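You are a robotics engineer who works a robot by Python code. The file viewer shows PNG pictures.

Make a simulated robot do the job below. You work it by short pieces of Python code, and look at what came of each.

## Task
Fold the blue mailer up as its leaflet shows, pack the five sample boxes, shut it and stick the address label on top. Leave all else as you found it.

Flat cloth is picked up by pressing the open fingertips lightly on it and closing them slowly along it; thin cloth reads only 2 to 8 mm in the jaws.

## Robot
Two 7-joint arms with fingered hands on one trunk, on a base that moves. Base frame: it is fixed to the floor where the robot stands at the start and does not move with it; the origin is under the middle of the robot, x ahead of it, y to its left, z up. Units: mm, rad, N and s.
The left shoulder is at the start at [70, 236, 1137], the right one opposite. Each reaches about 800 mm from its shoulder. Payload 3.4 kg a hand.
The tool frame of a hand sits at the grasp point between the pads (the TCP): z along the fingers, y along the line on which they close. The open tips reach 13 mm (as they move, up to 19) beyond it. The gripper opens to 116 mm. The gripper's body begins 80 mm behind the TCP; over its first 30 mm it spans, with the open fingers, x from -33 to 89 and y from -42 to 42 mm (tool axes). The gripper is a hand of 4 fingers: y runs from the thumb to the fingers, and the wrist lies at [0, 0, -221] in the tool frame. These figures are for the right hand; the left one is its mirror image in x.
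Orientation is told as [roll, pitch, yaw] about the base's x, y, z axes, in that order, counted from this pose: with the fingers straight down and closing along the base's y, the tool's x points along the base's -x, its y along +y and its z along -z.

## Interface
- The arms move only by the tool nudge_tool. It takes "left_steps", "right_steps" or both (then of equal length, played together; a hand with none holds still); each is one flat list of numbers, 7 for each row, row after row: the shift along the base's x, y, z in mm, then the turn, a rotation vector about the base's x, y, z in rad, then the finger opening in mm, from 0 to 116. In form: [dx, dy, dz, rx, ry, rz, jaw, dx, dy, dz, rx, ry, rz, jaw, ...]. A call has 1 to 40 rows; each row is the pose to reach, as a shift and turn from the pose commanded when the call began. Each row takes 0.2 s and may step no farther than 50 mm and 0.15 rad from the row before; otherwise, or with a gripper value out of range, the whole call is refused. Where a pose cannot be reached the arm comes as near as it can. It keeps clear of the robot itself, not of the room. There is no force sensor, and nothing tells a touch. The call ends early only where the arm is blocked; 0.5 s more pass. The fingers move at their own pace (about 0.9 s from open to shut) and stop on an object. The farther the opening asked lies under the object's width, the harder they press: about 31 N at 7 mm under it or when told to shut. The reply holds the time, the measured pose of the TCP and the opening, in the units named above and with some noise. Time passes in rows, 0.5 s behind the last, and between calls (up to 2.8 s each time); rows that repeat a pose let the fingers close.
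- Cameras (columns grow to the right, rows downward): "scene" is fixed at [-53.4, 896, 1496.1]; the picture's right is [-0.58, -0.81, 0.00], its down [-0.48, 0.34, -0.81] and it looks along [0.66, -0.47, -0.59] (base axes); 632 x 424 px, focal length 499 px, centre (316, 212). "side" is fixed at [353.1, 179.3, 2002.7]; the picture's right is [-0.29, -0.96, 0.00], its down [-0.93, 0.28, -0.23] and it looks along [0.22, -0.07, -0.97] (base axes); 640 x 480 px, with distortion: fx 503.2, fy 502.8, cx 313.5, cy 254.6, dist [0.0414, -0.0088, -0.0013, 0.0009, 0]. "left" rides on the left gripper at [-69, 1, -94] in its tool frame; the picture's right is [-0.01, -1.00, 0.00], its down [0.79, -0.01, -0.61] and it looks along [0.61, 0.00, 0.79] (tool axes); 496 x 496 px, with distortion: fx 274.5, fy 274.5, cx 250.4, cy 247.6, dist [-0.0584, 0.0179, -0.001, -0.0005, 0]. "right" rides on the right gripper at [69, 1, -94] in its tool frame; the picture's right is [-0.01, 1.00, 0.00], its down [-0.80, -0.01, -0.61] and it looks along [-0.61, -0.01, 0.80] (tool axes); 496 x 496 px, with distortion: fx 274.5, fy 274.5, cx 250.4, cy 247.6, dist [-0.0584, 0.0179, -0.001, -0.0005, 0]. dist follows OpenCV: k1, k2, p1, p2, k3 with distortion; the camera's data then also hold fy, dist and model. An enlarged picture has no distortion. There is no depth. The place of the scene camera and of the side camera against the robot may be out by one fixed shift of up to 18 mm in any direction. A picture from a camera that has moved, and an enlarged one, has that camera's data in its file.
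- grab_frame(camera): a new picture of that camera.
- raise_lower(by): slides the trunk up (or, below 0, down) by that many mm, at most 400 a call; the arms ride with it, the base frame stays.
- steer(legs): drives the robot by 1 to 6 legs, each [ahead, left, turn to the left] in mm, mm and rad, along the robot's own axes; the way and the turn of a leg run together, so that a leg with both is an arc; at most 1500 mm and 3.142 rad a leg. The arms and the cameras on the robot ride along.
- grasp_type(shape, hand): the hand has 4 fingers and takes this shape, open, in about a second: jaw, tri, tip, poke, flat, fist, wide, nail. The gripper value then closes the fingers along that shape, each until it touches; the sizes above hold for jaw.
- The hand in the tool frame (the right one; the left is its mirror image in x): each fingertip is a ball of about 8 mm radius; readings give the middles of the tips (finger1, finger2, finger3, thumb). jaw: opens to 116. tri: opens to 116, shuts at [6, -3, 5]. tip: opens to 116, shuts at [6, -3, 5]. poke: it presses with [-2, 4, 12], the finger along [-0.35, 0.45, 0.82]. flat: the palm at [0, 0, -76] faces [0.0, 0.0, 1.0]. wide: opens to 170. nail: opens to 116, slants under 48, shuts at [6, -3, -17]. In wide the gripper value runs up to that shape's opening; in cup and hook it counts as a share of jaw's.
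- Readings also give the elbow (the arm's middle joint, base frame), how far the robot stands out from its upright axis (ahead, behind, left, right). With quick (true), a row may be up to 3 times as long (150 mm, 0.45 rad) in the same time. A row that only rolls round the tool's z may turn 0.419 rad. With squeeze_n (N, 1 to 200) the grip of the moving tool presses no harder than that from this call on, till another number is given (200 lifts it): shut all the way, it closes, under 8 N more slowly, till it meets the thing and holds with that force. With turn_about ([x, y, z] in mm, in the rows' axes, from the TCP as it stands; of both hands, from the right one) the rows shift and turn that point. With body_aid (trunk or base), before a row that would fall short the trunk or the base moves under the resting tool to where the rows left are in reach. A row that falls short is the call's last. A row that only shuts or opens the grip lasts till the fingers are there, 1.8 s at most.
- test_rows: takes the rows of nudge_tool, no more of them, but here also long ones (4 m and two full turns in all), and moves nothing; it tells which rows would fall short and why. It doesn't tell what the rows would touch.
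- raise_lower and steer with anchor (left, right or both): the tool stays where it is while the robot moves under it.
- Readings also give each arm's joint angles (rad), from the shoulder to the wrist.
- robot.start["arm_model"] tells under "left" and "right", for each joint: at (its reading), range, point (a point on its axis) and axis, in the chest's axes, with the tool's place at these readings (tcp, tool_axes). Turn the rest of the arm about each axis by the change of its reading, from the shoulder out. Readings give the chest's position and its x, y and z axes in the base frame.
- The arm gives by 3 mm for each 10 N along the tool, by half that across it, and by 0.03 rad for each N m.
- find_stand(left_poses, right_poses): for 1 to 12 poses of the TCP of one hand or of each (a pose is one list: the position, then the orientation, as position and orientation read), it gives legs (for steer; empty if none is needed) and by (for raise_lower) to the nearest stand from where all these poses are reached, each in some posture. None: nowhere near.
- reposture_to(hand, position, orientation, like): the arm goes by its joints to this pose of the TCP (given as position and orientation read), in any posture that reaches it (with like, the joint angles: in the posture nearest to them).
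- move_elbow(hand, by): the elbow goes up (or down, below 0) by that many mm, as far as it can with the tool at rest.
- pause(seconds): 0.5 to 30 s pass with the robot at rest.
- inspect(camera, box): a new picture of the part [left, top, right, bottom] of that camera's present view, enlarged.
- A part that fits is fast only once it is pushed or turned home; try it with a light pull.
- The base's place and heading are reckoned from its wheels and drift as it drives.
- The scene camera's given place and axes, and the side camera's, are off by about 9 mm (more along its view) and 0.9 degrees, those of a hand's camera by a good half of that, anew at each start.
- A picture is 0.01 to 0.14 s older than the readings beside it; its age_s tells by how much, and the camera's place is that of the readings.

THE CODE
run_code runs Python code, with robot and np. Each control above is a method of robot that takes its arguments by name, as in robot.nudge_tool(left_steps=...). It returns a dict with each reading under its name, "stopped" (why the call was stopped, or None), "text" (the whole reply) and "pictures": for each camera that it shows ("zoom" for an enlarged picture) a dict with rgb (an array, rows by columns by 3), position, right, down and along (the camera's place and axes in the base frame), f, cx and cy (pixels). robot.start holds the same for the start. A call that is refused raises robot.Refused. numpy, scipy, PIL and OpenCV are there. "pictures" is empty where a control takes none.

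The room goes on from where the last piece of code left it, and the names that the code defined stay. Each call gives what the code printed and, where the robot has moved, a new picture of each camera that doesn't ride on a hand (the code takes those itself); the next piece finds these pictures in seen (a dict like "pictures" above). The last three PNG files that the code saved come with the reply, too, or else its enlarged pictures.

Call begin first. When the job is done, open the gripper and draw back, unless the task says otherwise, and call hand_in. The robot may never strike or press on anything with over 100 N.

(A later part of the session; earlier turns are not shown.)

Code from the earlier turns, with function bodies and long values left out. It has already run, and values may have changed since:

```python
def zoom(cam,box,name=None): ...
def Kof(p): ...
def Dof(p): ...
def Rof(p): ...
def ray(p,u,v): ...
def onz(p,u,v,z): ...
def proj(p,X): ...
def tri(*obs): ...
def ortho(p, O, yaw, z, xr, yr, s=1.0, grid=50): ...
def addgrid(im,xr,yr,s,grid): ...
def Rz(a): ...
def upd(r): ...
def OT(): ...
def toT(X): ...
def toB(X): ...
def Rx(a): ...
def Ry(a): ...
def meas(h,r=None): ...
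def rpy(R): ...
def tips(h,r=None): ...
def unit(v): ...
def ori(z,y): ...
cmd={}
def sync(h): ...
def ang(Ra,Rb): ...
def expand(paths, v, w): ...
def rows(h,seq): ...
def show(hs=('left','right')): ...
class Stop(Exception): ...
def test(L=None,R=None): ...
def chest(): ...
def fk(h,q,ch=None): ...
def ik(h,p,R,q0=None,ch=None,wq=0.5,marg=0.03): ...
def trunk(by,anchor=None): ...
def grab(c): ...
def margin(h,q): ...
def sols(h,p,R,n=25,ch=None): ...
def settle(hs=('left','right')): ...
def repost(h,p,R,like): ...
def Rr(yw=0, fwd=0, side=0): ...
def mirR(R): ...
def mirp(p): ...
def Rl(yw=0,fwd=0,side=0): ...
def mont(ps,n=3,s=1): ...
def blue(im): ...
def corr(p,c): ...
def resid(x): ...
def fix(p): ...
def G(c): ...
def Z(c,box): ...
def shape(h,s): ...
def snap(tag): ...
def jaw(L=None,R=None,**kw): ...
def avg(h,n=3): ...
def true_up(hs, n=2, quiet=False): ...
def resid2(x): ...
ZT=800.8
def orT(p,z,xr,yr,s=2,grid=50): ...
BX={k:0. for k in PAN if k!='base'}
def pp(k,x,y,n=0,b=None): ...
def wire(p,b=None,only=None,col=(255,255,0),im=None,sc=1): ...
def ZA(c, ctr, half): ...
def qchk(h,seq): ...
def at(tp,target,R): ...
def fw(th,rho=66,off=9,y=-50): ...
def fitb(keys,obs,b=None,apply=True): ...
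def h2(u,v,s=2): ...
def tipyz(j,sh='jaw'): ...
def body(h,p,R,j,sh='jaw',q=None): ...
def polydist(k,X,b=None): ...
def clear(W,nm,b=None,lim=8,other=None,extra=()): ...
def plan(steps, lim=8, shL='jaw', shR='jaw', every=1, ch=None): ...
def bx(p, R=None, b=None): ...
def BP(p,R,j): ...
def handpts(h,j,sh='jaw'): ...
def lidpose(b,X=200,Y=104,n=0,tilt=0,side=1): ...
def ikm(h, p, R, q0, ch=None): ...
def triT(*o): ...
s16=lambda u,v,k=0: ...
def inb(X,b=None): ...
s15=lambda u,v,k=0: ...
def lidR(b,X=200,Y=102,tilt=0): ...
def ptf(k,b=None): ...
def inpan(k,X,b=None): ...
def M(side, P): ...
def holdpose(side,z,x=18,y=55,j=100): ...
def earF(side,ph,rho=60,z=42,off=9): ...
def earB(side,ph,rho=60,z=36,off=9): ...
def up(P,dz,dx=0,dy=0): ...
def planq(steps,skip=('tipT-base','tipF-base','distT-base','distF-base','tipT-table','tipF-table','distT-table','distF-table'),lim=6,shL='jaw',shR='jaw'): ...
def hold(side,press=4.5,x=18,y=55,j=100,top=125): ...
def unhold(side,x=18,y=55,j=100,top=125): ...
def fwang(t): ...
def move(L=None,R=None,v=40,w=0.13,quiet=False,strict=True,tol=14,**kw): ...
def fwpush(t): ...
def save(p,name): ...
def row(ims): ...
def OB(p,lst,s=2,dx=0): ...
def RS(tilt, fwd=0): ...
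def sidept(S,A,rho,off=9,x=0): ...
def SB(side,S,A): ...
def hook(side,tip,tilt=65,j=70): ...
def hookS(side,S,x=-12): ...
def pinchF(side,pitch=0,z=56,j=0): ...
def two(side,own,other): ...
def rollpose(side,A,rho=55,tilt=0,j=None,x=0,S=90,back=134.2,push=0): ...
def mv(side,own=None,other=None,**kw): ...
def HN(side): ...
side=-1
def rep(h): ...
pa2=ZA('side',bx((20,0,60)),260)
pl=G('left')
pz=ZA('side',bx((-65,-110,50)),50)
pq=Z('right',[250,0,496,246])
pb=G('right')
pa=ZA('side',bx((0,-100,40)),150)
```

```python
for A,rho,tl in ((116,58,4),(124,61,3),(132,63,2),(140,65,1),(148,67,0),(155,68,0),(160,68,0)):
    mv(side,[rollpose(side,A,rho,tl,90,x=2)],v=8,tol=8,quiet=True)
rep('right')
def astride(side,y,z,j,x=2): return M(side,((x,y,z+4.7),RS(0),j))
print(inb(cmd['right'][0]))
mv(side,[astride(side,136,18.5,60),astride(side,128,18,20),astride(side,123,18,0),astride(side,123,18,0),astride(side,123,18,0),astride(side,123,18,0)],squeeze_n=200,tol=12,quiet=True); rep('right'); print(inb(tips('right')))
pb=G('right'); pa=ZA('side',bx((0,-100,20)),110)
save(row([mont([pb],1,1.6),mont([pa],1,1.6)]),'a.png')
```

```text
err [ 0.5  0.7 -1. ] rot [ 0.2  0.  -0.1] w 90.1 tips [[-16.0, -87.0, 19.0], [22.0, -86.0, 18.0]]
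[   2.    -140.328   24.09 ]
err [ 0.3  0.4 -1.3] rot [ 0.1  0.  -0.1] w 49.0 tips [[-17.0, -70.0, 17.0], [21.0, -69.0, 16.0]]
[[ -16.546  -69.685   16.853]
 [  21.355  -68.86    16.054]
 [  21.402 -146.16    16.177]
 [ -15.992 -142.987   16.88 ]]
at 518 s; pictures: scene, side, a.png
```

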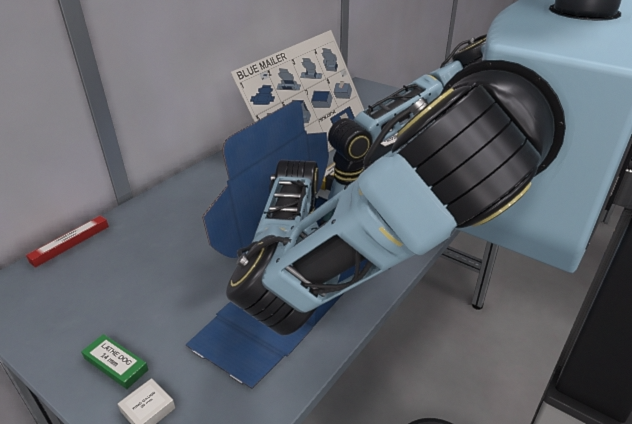

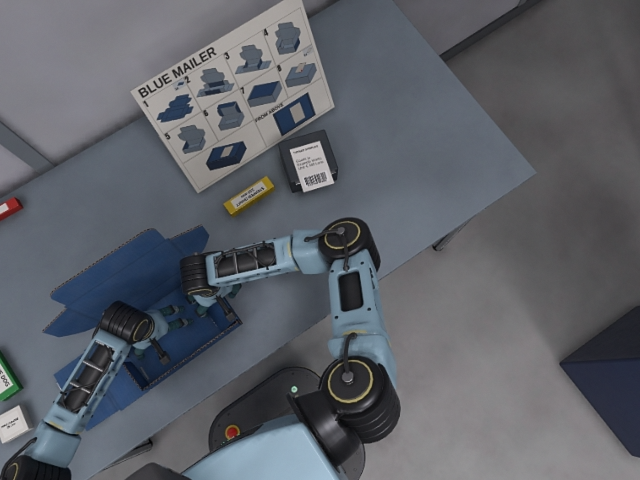

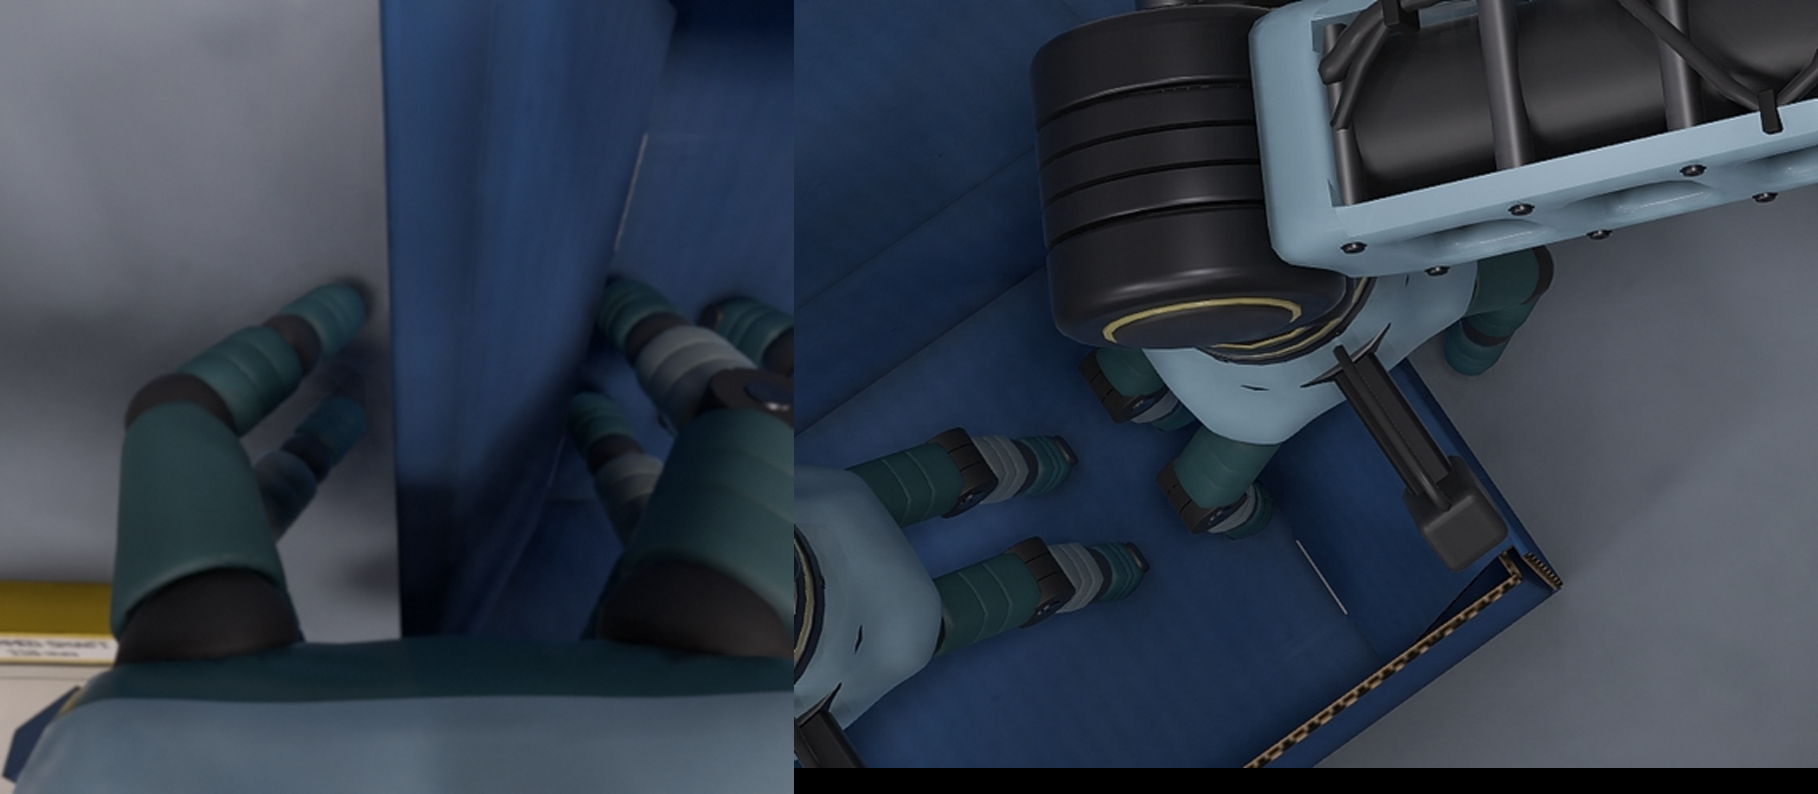

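```python
for i in range(3):
    upd(robot.pause(seconds=0.7)); rep('right'); print(inb(tips('right'))[:,1:].round(1).tolist())
pb=G('right'); pa=ZA('side',bx((0,-100,20)),110)
save(row([mont([pb],1,1.6),mont([pa],1,1.6)]),'a.png')
```

```text
err [ 1.3 -3.6 -3.2] rot [-0.1  0.1 -0.2] w 18.5 tips [[-16.0, -93.0, 14.0], [23.0, -92.0, 14.0]]
[[-93.1, 13.9], [-92.2, 14.3], [-130.5, 17.5], [-129.5, 17.1]]
err [ 0.9 -5.7 -3. ] rot [-0.4  0.  -0.3] w 3.1 tips [[-16.0, -104.0, 16.0], [22.0, -105.0, 15.0]]
[[-103.5, 16.0], [-104.6, 15.2], [-124.0, 18.1], [-122.4, 19.1]]
err [ 0.5 -5.1 -3.4] rot [-0.4  0.2 -0.2] w 2.9 tips [[-17.0, -103.0, 16.0], [21.0, -104.0, 15.0]]
[[-103.0, 15.7], [-104.0, 14.8], [-122.4, 16.9], [-121.9, 18.7]]
at 520 s; pictures: scene, side, a.png
```

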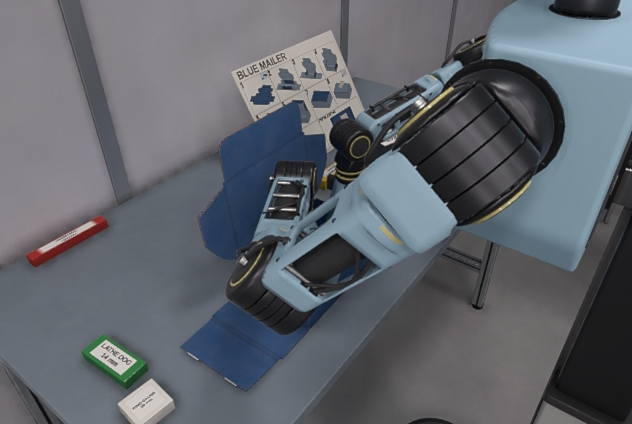

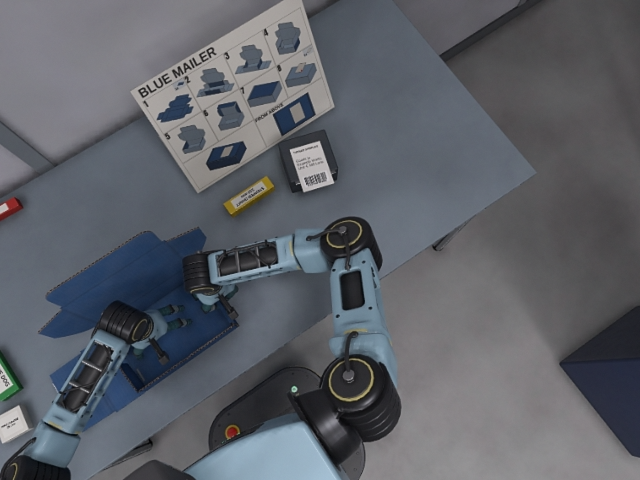

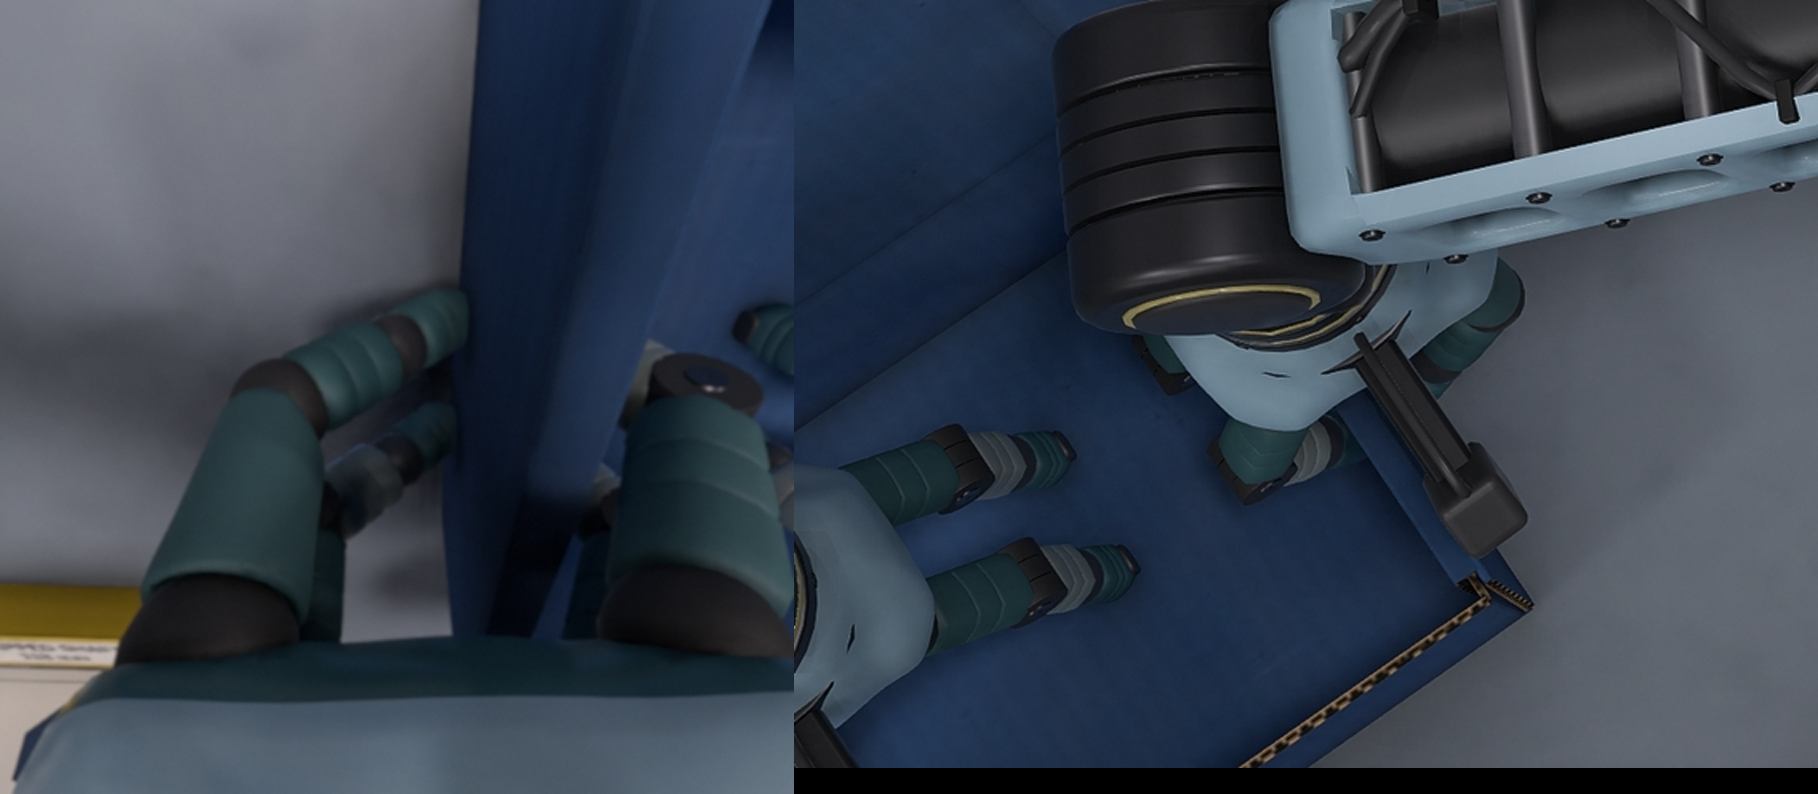

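```python
BX.update(y=-1); BX.update(Sr=90,Rr=90,Ir=90)
mv(side,[astride(side,122,19,20),astride(side,122,20,45),astride(side,122,20,45)],tol=12,quiet=True); upd(robot.pause(seconds=1)); rep('right')
pb0=G('right')
mv(side,[astride(side,122,105,50),M(side,((-10,60,150),Rl(0,0),60))][:1],v=20,quiet=True)
mv(side,None,[(cmd[HN(-side)][0]+[0,0,14],None,None),holdpose(-side,60,10,42,116)],quiet=True); true_up(HN(-side),1,True)
mv(side,[M(side,((-20,260,150),Rl(0,0),60))],[BP((-5,25,85),Rl(90,15),60)],quiet=True)
pl=G('left'); pa=ZA('side',bx((0,-30,40)),200)
save(row([mont([pb0],1,1.6),wire(pa,sc=1.6)]),'a.png'); save(row([mont([pl],1,1.8),wire(pl,sc=1.8)]),'b.png')
```

```text
err [ 1.  -0.   0.3] rot [ 0.1  0.  -0.2] w 45.1 tips [[-17.0, -90.0, 20.0], [22.0, -91.0, 20.0]]
at 532 s; pictures: scene, side, a.png, b.png
```

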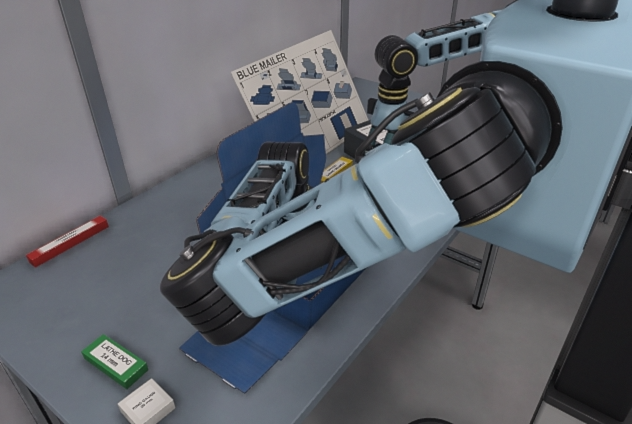

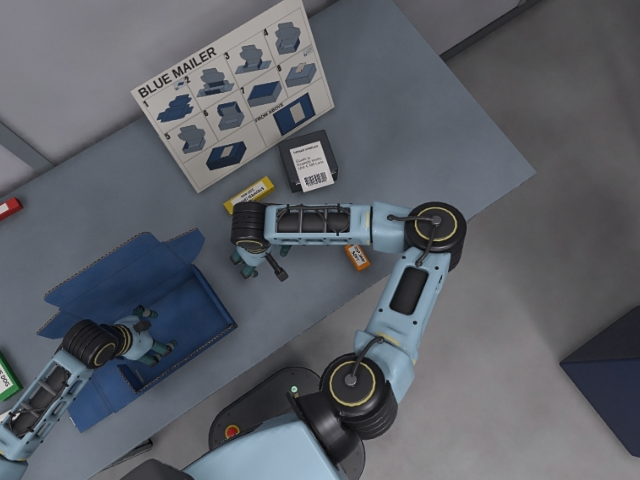

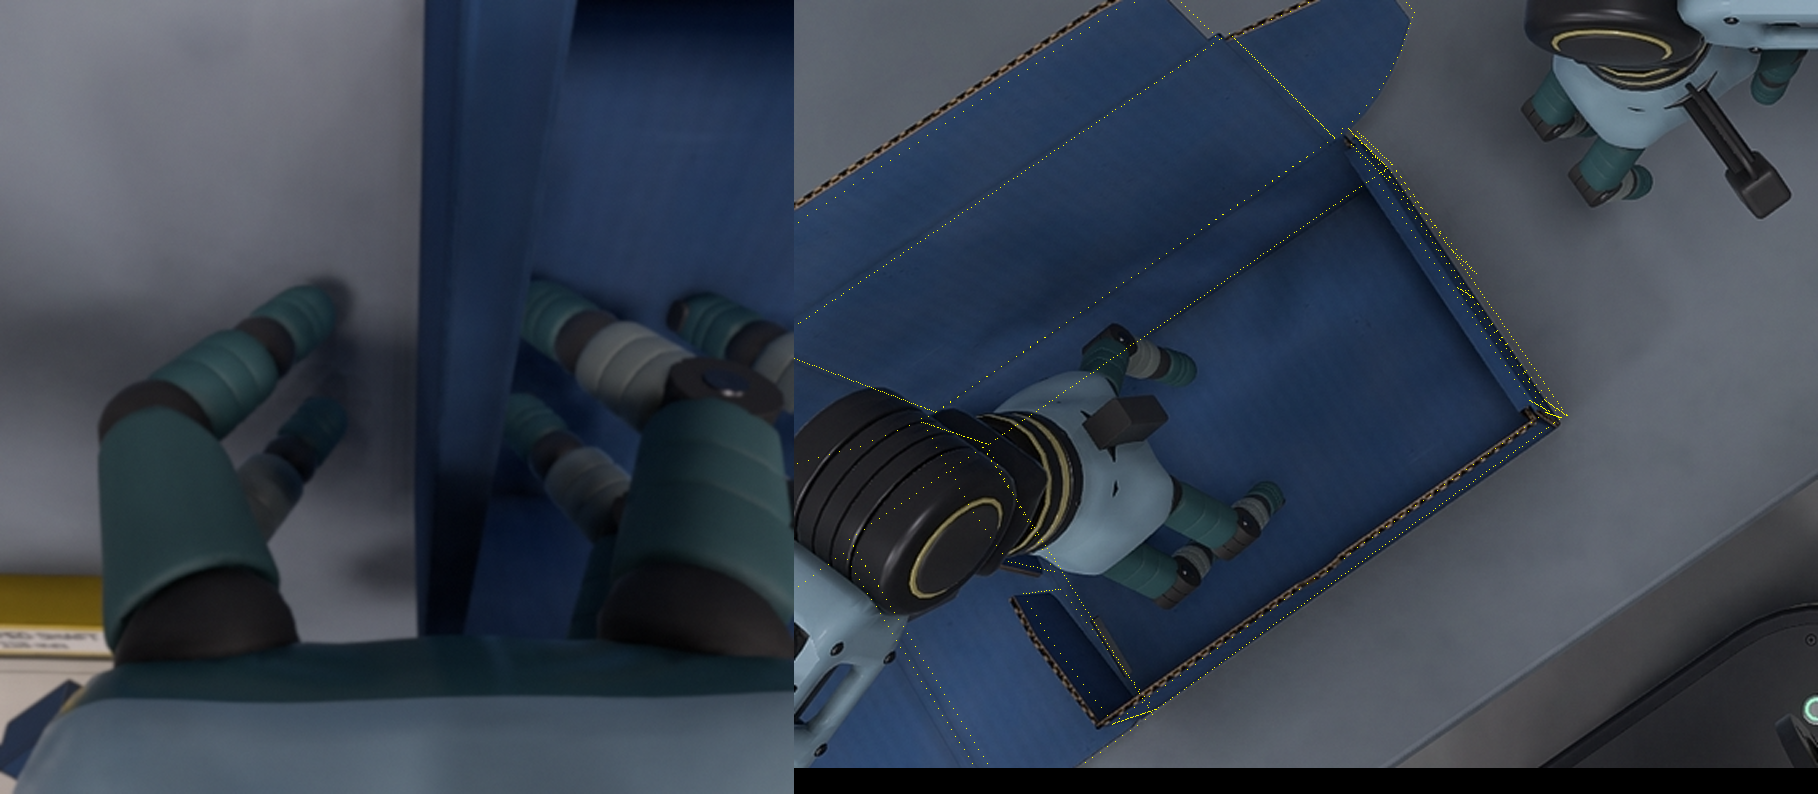

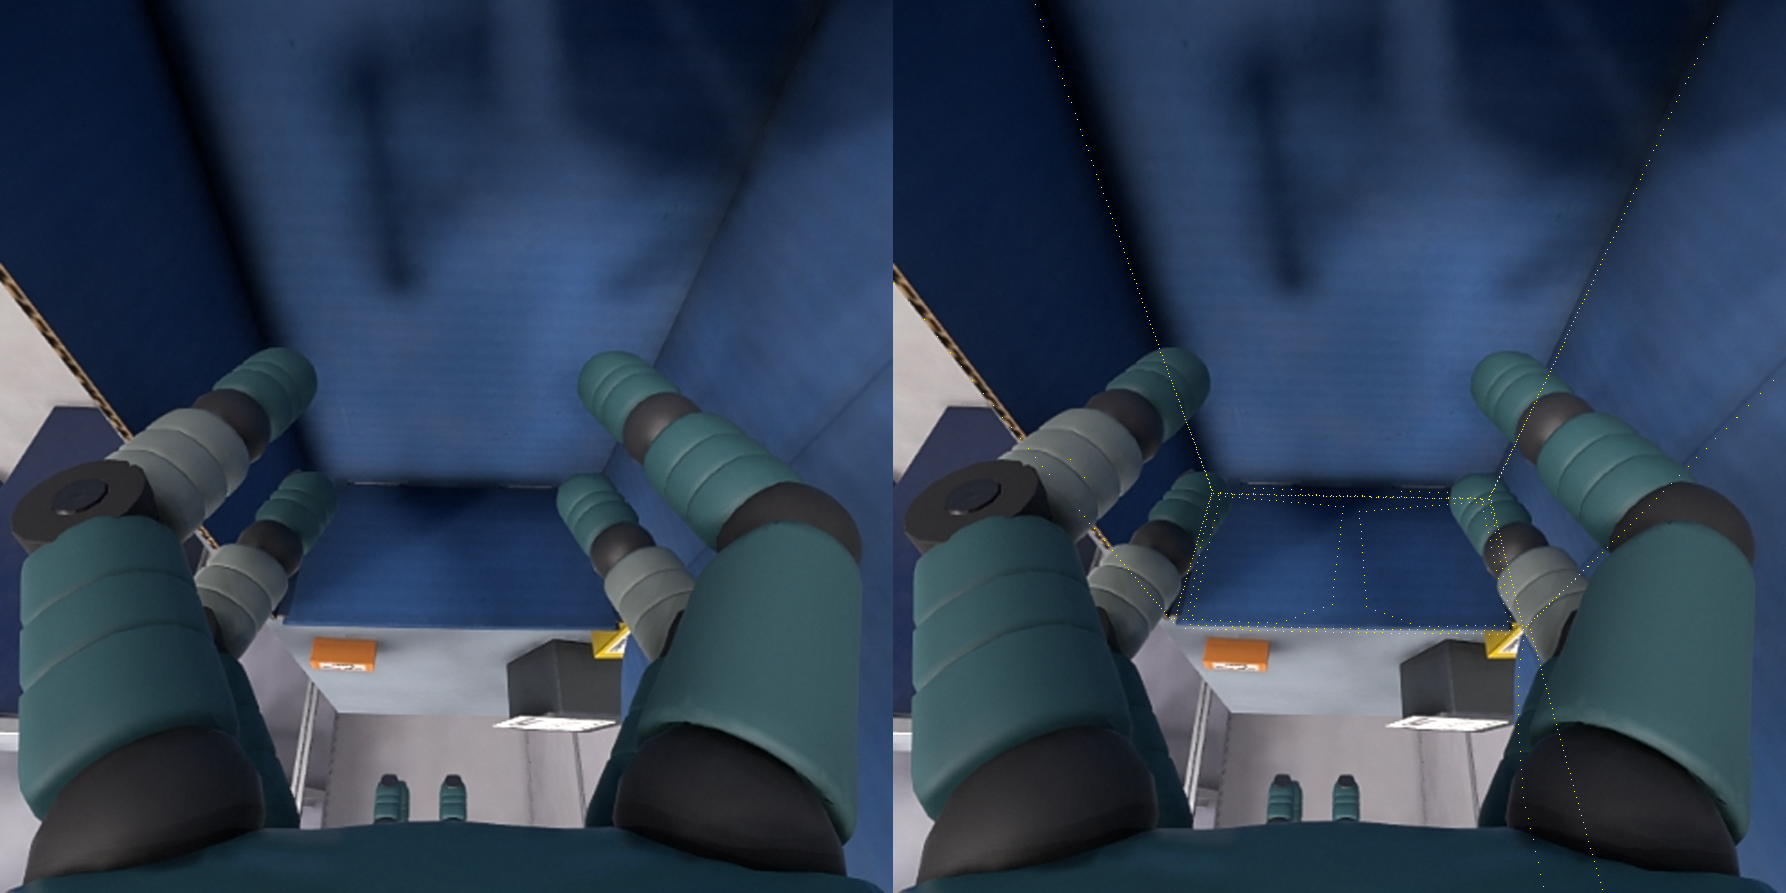

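```python
pz=Z('left',[185,225,325,365])
fitb(['x','y','yaw','F','B','EFl'],OB(pa,[(('F',-158,122),(1100,727)),(('Sr',-82,-125),(1559,425)),(('EFl',-141,199),(1013,597)),(('L',316.5,-114),(1217,34)),(('F',-158,-122),(1537,420))],1.6,794)+OB(pl,[(('base',-43,-117),(352,484)),(('base',43,-117),(528,486))],1.8))
save(row([mont([pz],1,1.8),wire(pz,sc=1.8)]),'a.png')
```

```text
{'x': 35.8, 'y': 3.9, 'yaw': 1.4, 'F': 90.2, 'B': 84.0, 'EFl': 85.0} resid mm [-1.3  0.1  3.1  4.5  1.1  1.4  0.7 -0.4 -0.8  0.2 10.2 -1.3 -3.8 -0.1]
at 532 s; pictures: a.png
```

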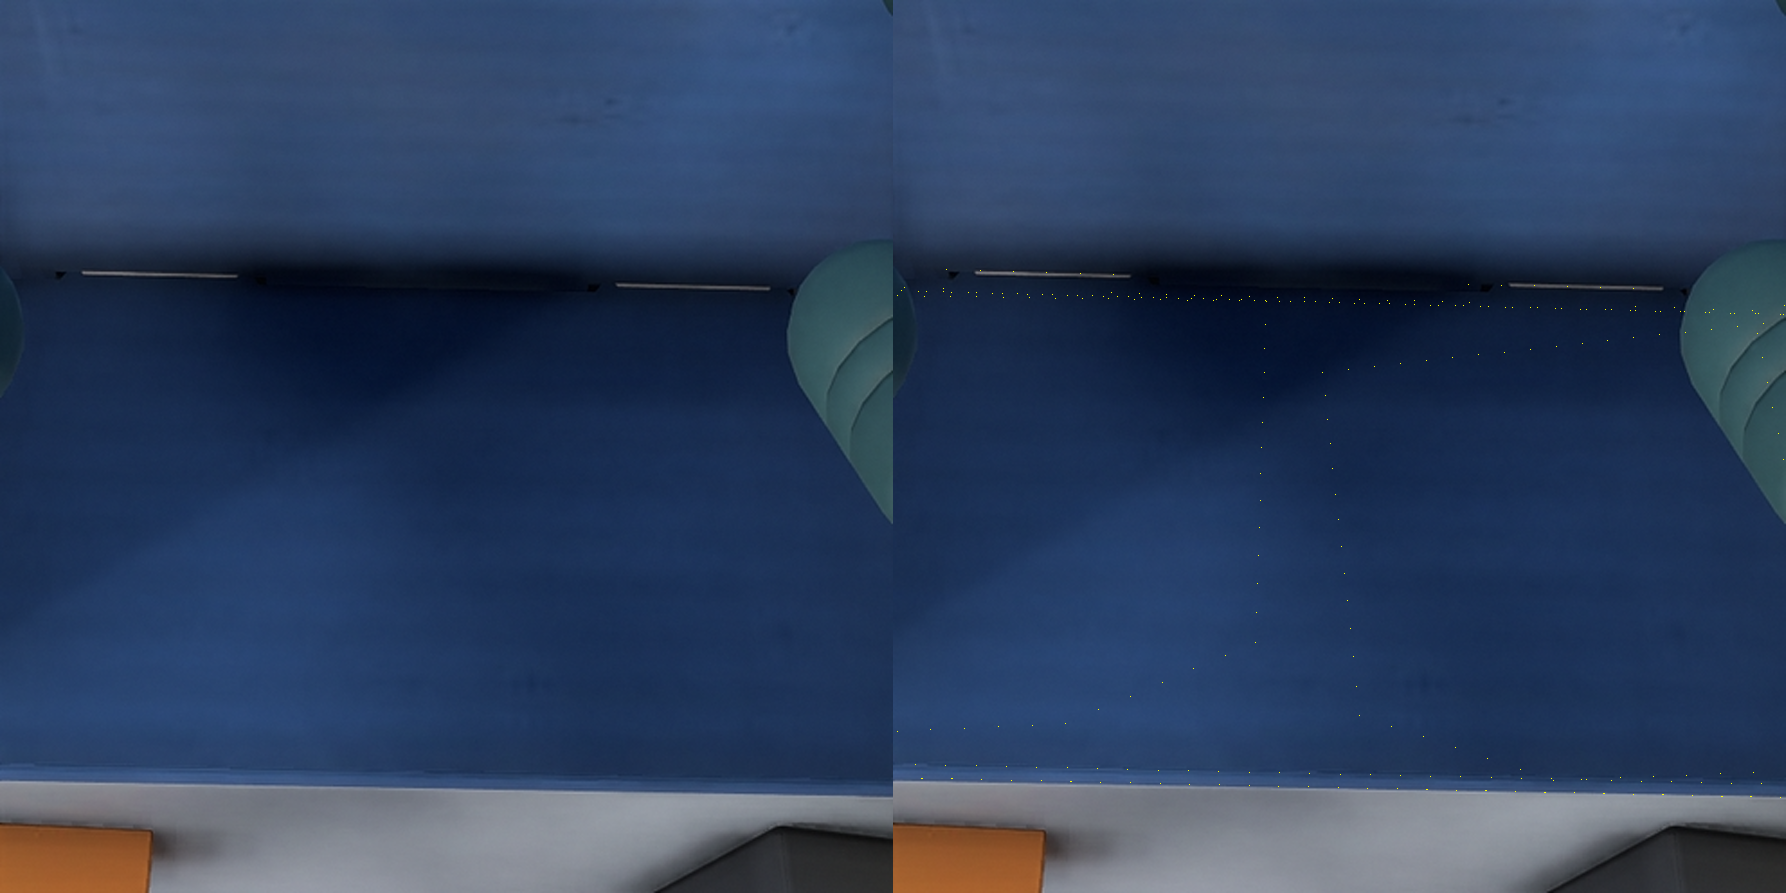

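```python
BX.update(x=39,y=3,yaw=1.8,F=86,B=85)
side=1
mv(side,[BP((-5,60,125),Rl(90,10),70),BP((-10,230,150),Rl(90,10),70)],quiet=True); true_up('left',1,True)
pl=G('left'); pa=ZA('side',bx((20,40,60)),250)
save(mont([pa],1,2),'a.png'); save(mont([pl],1,2),'b.png')
```

```text
at 536 s; pictures: scene, side, a.png, b.png
```

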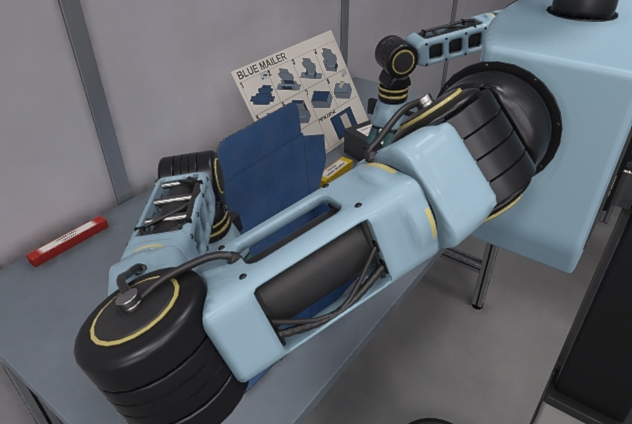

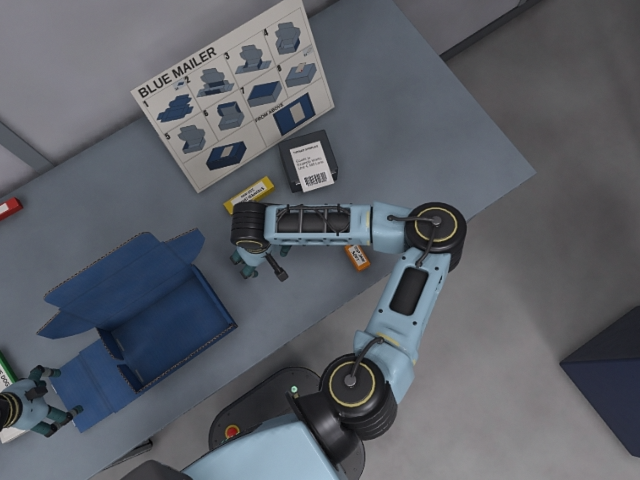

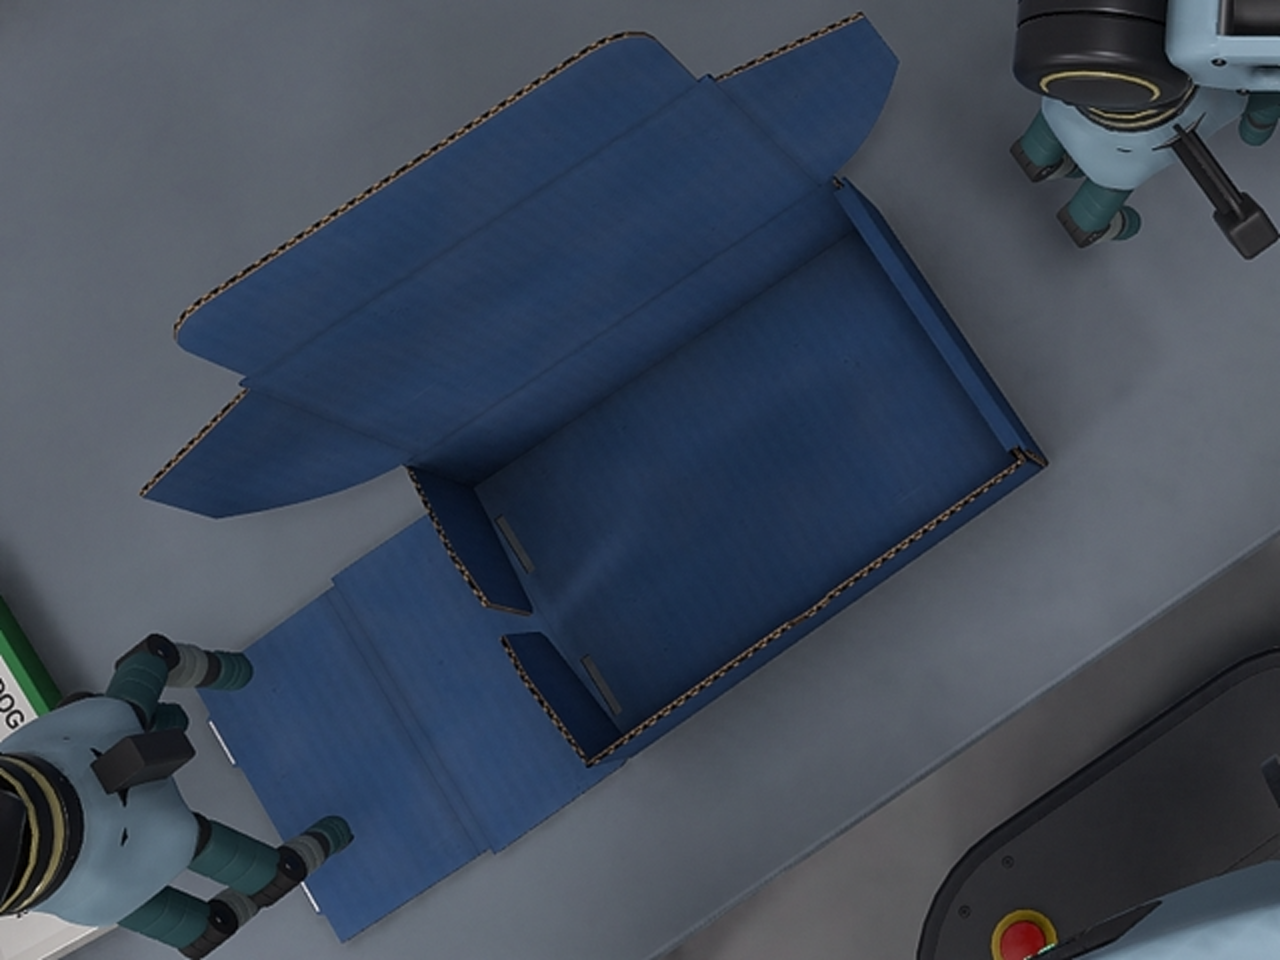

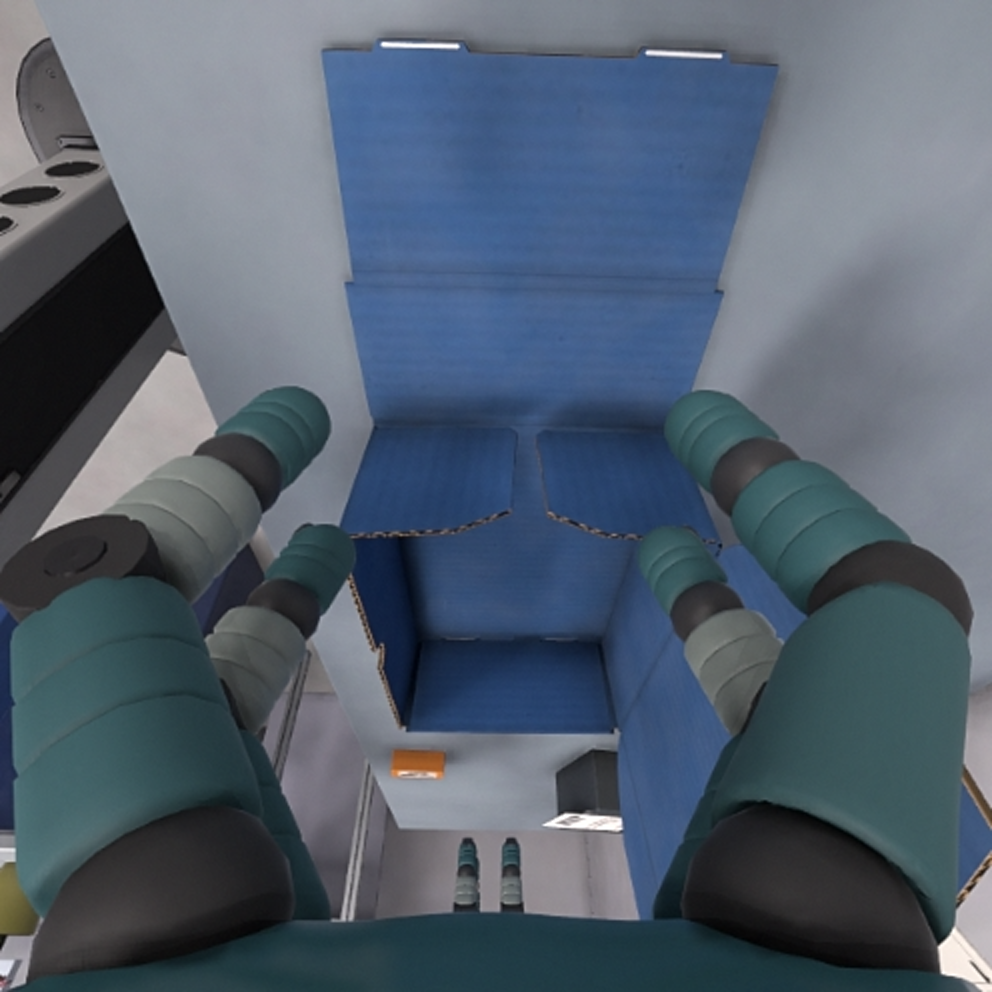

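```python
fitb(['x','y','yaw','F','B','L','EFl','EBl'],OB(pa,[(('F',-158,122),(589,766)),(('F',-158,-122),(1024,458)),(('EFl',-141,199),(505,637)),(('EBl',141,199),(485,604)),(('L',316.5,-114),(708,74)),(('L',316.5,114),(240,382)),(('Il',-75,285),(343,942)),(('Sl',-82,203.5),(495,853)),(('Sl',82,203.5),(332,580)),(('B',157,122),(408,466))])
+OB(pl,[(('Il',-75,285),(323,50)),(('Il',75,285),(778,66)),(('Sl',-82,203.5),(346,282)),(('Sl',82,203.5),(723,292)),(('EFl',-141,199),(511,511)),(('EBl',141,199),(548,513))]))
side=1
mv(side,None,[M(-side,((-40,120,125),Rl(45,0),40)),pinchF(-side,0,115,40)],quiet=True); true_up(HN(-side),1)
mv(side,None,[pinchF(-side,0,56,40)],v=20,quiet=True); mv(side,None,[pinchF(-side)]*3,squeeze_n=14,quiet=True)
b0=dict(BX); seq=[]
for f in (.25,.5,.75,1): BX.update(y=b0['y']+(-32-b0['y'])*f,yaw=b0['yaw']*(1-f)); seq.append(pinchF(-side,1))
mv(side,None,seq,quiet=True)
mv(side,[M(side,((-10,290,150),Rl(45,0),70)),M(side,((-12,310,130),RS(25),70)),hook(side,(-12,308,70)),hook(side,(-12,308,35))],quiet=True,squeeze_n=2); true_up(HN(side),1)
mv(side,[hook(side,(-12,308,14))]*6,[pinchF(-side,p) for p in (3,7,11,15,19,21)])
pb=G(HN(side)); pa=ZA('side',bx((0,60,40)),260)
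save(row([pb,pa]),'a.png')
```

```text
{'x': 41.6, 'y': 3.8, 'yaw': 1.4, 'F': 86.1, 'B': 86.6, 'L': -3.1, 'EFl': 85.6, 'EBl': 85.9} resid mm [-0.5 -0.6  0.1  0.6 -1.6 -1.2  0.4  0.6  0.3 -0.1  0.8 -0.5  0.2 -0.4 -0.2 -0.4 -0.5 -0.9 -1.5 -1.1 -0.3 -0.4 -1.4 -0.7 -0.3 -0.1 -1.   0.1 -0.7  0.9 -0.8
 -0.3]
right p [-47.1  -0.2 114.7] err [-0.2 -1.8 -0.3] rot [ 0.2  0.3 -0.1] w 38.7 q [ 1.17  0.33 -1.7   1.94  1.13 -1.48 -1.51] elb [ -50. -302.  377.]
left p [ 28.6 262.1  74.9] err [-1.   0.1 -1.1] rot [ 0. -0. -0.] w 69.3 q [ 0.43  1.09 -1.02  1.23  2.53 -1.24 -2.12] elb [-216.  458.  355.]
left p [ 29.5 260.2  53.6] err [-0.1 -1.9 -1.4] rot [ 0. -0. -0.] w 69.3 q [ 0.42  1.02 -1.02  1.14  2.51 -1.26 -2.16] elb [-210.  449.  340.]
right p [-11.8 -35.3 110.3] err [ 0.3 -3.3 -1.5] rot [ 0.3  0.1 -0.5] w 0.1 q [ 1.17  0.36 -1.6   1.59  1.54 -1.52 -1.91] elb [ -49. -310.  377.]
at 554 s; pictures: scene, side, a.png
```

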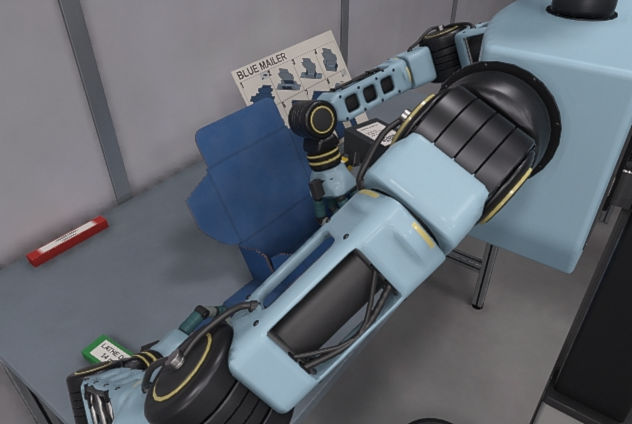

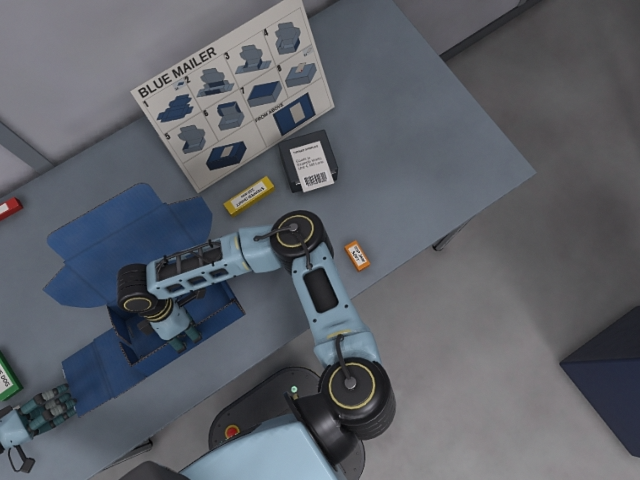

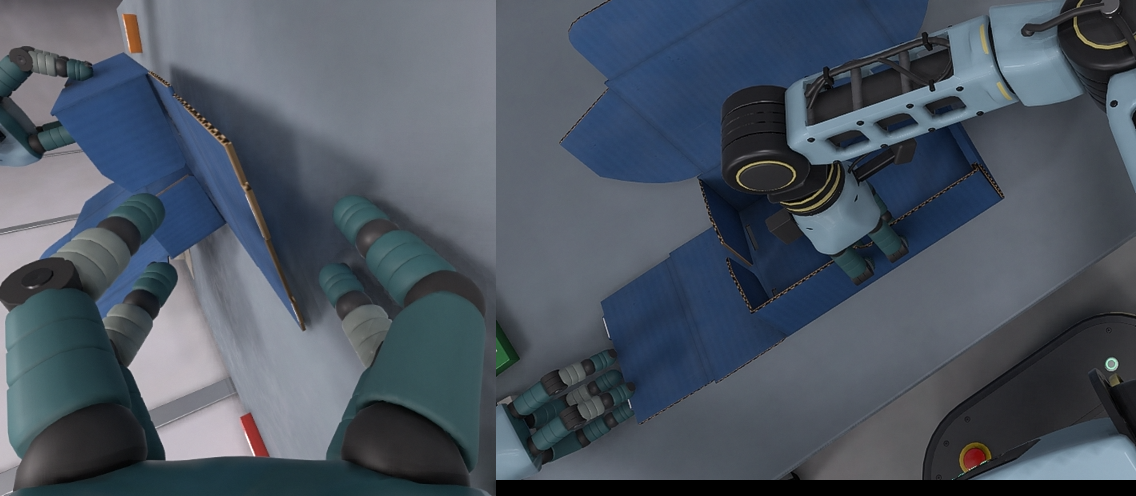

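```python
mv(side,[hook(side,(-12,298,14)),hook(side,(-12,270,14))],v=12); print(inb(tips(HN(side))))
mv(side,None,[pinchF(-side,p) for p in (18,14,10,6,3,0)],quiet=True); mv(side,None,[pinchF(-side,0,56,40)]*2,quiet=True)
mv(side,None,[pinchF(-side,0,115,40),M(-side,((-30,20,118),Rl(45,0),80)),holdpose(-side,112,10,34,116)],quiet=True,squeeze_n=2); true_up(HN(-side),1,True)
BX.update(SB(side,7,3))
pb=G(HN(side)); pa=ZA('side',bx((0,40,40)),260); pr=G(HN(-side))
save(row([wire(pb,sc=1.6),wire(pa,sc=1.6)]),'a.png'); save(wire(pr,sc=1.6),'b.png')
```

```text
left p [ 29.1 223.8  55.8] err [-0.5 -0.3  0.8] rot [ 0. -0. -0.] w 69.3 q [ 0.44  1.02 -1.07  1.26  2.51 -1.14 -2.11] elb [-210.  449.  340.]
[[-30.968 233.825  92.225]
 [  6.332 233.453  92.726]
 [  6.359 269.828  14.577]
 [-31.641 269.004  14.51 ]]
at 563 s; pictures: scene, side, a.png, b.png
```

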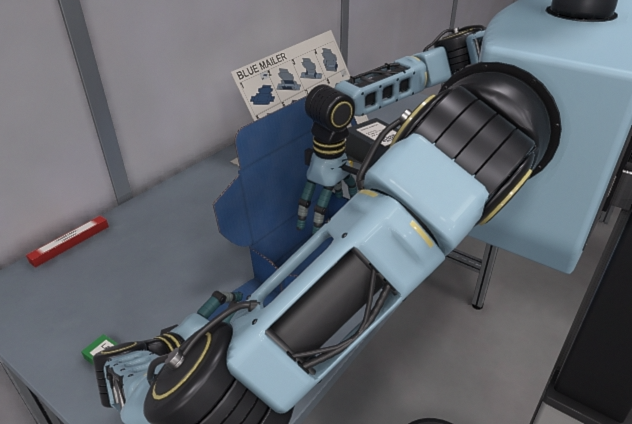

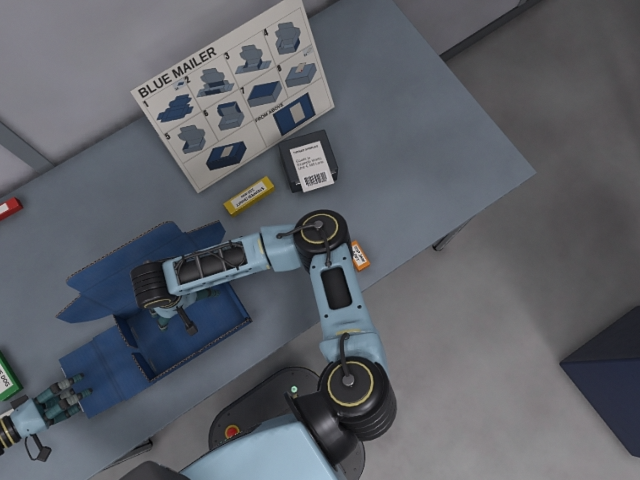

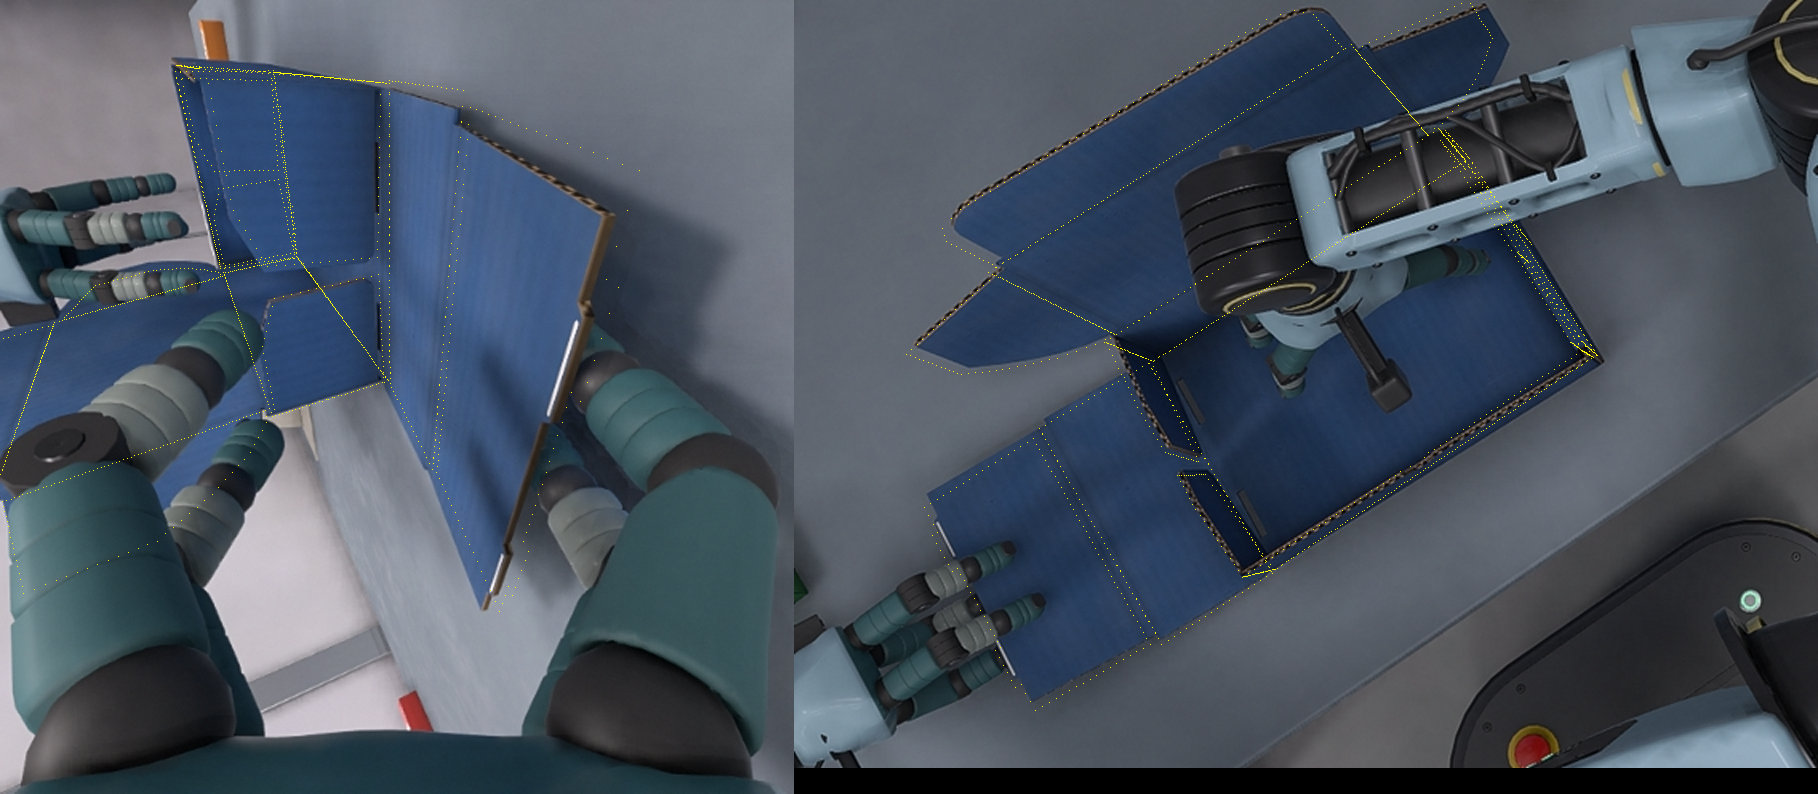

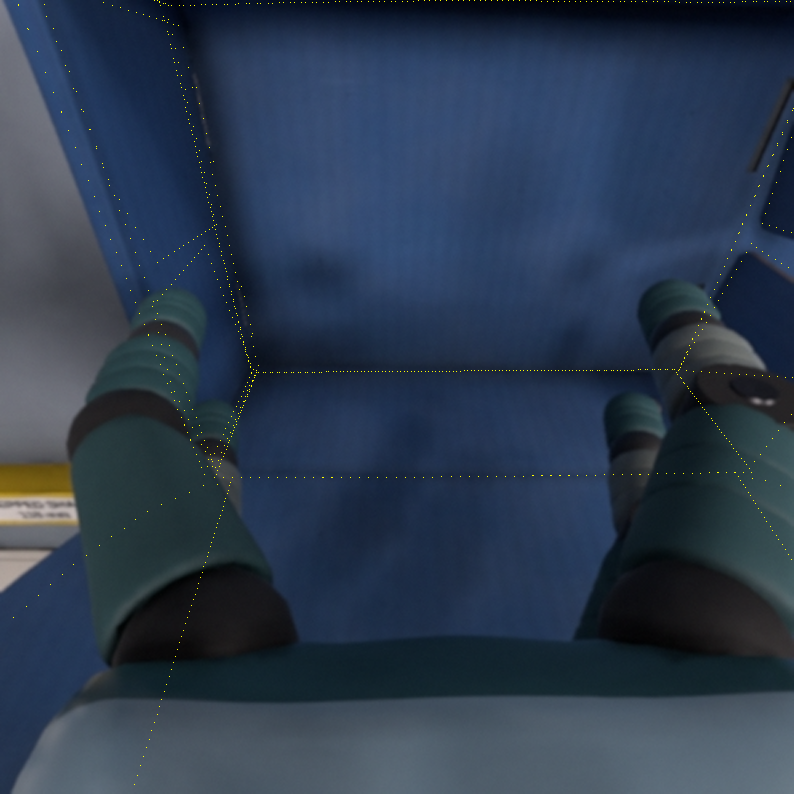

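```python
BX.update(x=41.5,y=-34.5,yaw=-0.7)
mv(side,None,[holdpose(-side,34,10,36,116)],quiet=True); true_up(HN(-side),1,True)
mv(side,None,[holdpose(-side,17,10,36,116),holdpose(-side,8,10,36,116)],v=6); print(inb(tips(HN(-side))))
mv(side,[hookS(side,S) for S in (9,13,18,24,30,36,42,48,54,60,66,72,78,83,87)],v=20); print(inb(tips(HN(side))))
BX.update(SB(side,87,34)); p1=G(HN(side))
a=wire(p1,sc=1.3)
mv(side,[hook(side,sidept(S,A,62,x=-12),tl) for S,A,tl in ((80,28,52),(70,18,54),(60,10,56),(50,3,58),(42,0,60))],v=25,quiet=True)
mv(side,[hook(side,(-5,310,80),55),rollpose(side,0,98,48,90,S=45),rollpose(side,0,60,47,90,S=47)],v=25,quiet=True); true_up(HN(side),1)
BX.update(SB(side,55,7)); pb=G(HN(side)); pa=ZA('side',bx((0,40,40)),220)
save(row([a,wire(pb,sc=1.3)]),'a.png'); save(wire(pa,sc=2),'b.png')
```

```text
right p [ 51.7 -71.2  13.7] err [ 0.6 -0.5  5.7] rot [ 0.2 -0.   0.1] w 115.4 q [ 0.94  0.42 -1.57  1.52  1.   -1.3  -0.39] elb [ -83. -330.  331.]
[[  -8.131   29.471    9.298]
 [  28.968   30.205    8.7  ]
 [  30.186 -103.298   10.   ]
 [  -8.614 -102.829    9.001]]
left p [ 29.6  45.6 179.5] err [-0.9  0.6  0.6] rot [-0.3 -0.1 -0.1] w 70.1 q [ 0.81  1.   -1.24  1.99  1.76 -0.79 -0.95] elb [-161.  443.  377.]
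[[-32.143  50.279 208.072]
 [  6.453  49.208 208.381]
 [  5.218 102.58  143.77 ]
 [-31.878 103.645 142.682]]
left p [ 44.2 234.6  65.4] err [-0.6 -0.6  0.4] rot [ 0.1  0.1 -0.1] w 92.2 q [ 0.6   1.14 -1.16  1.5   2.17 -0.97 -1.74] elb [-205.  466.  376.]
at 578 s; pictures: scene, side, a.png, b.png
```

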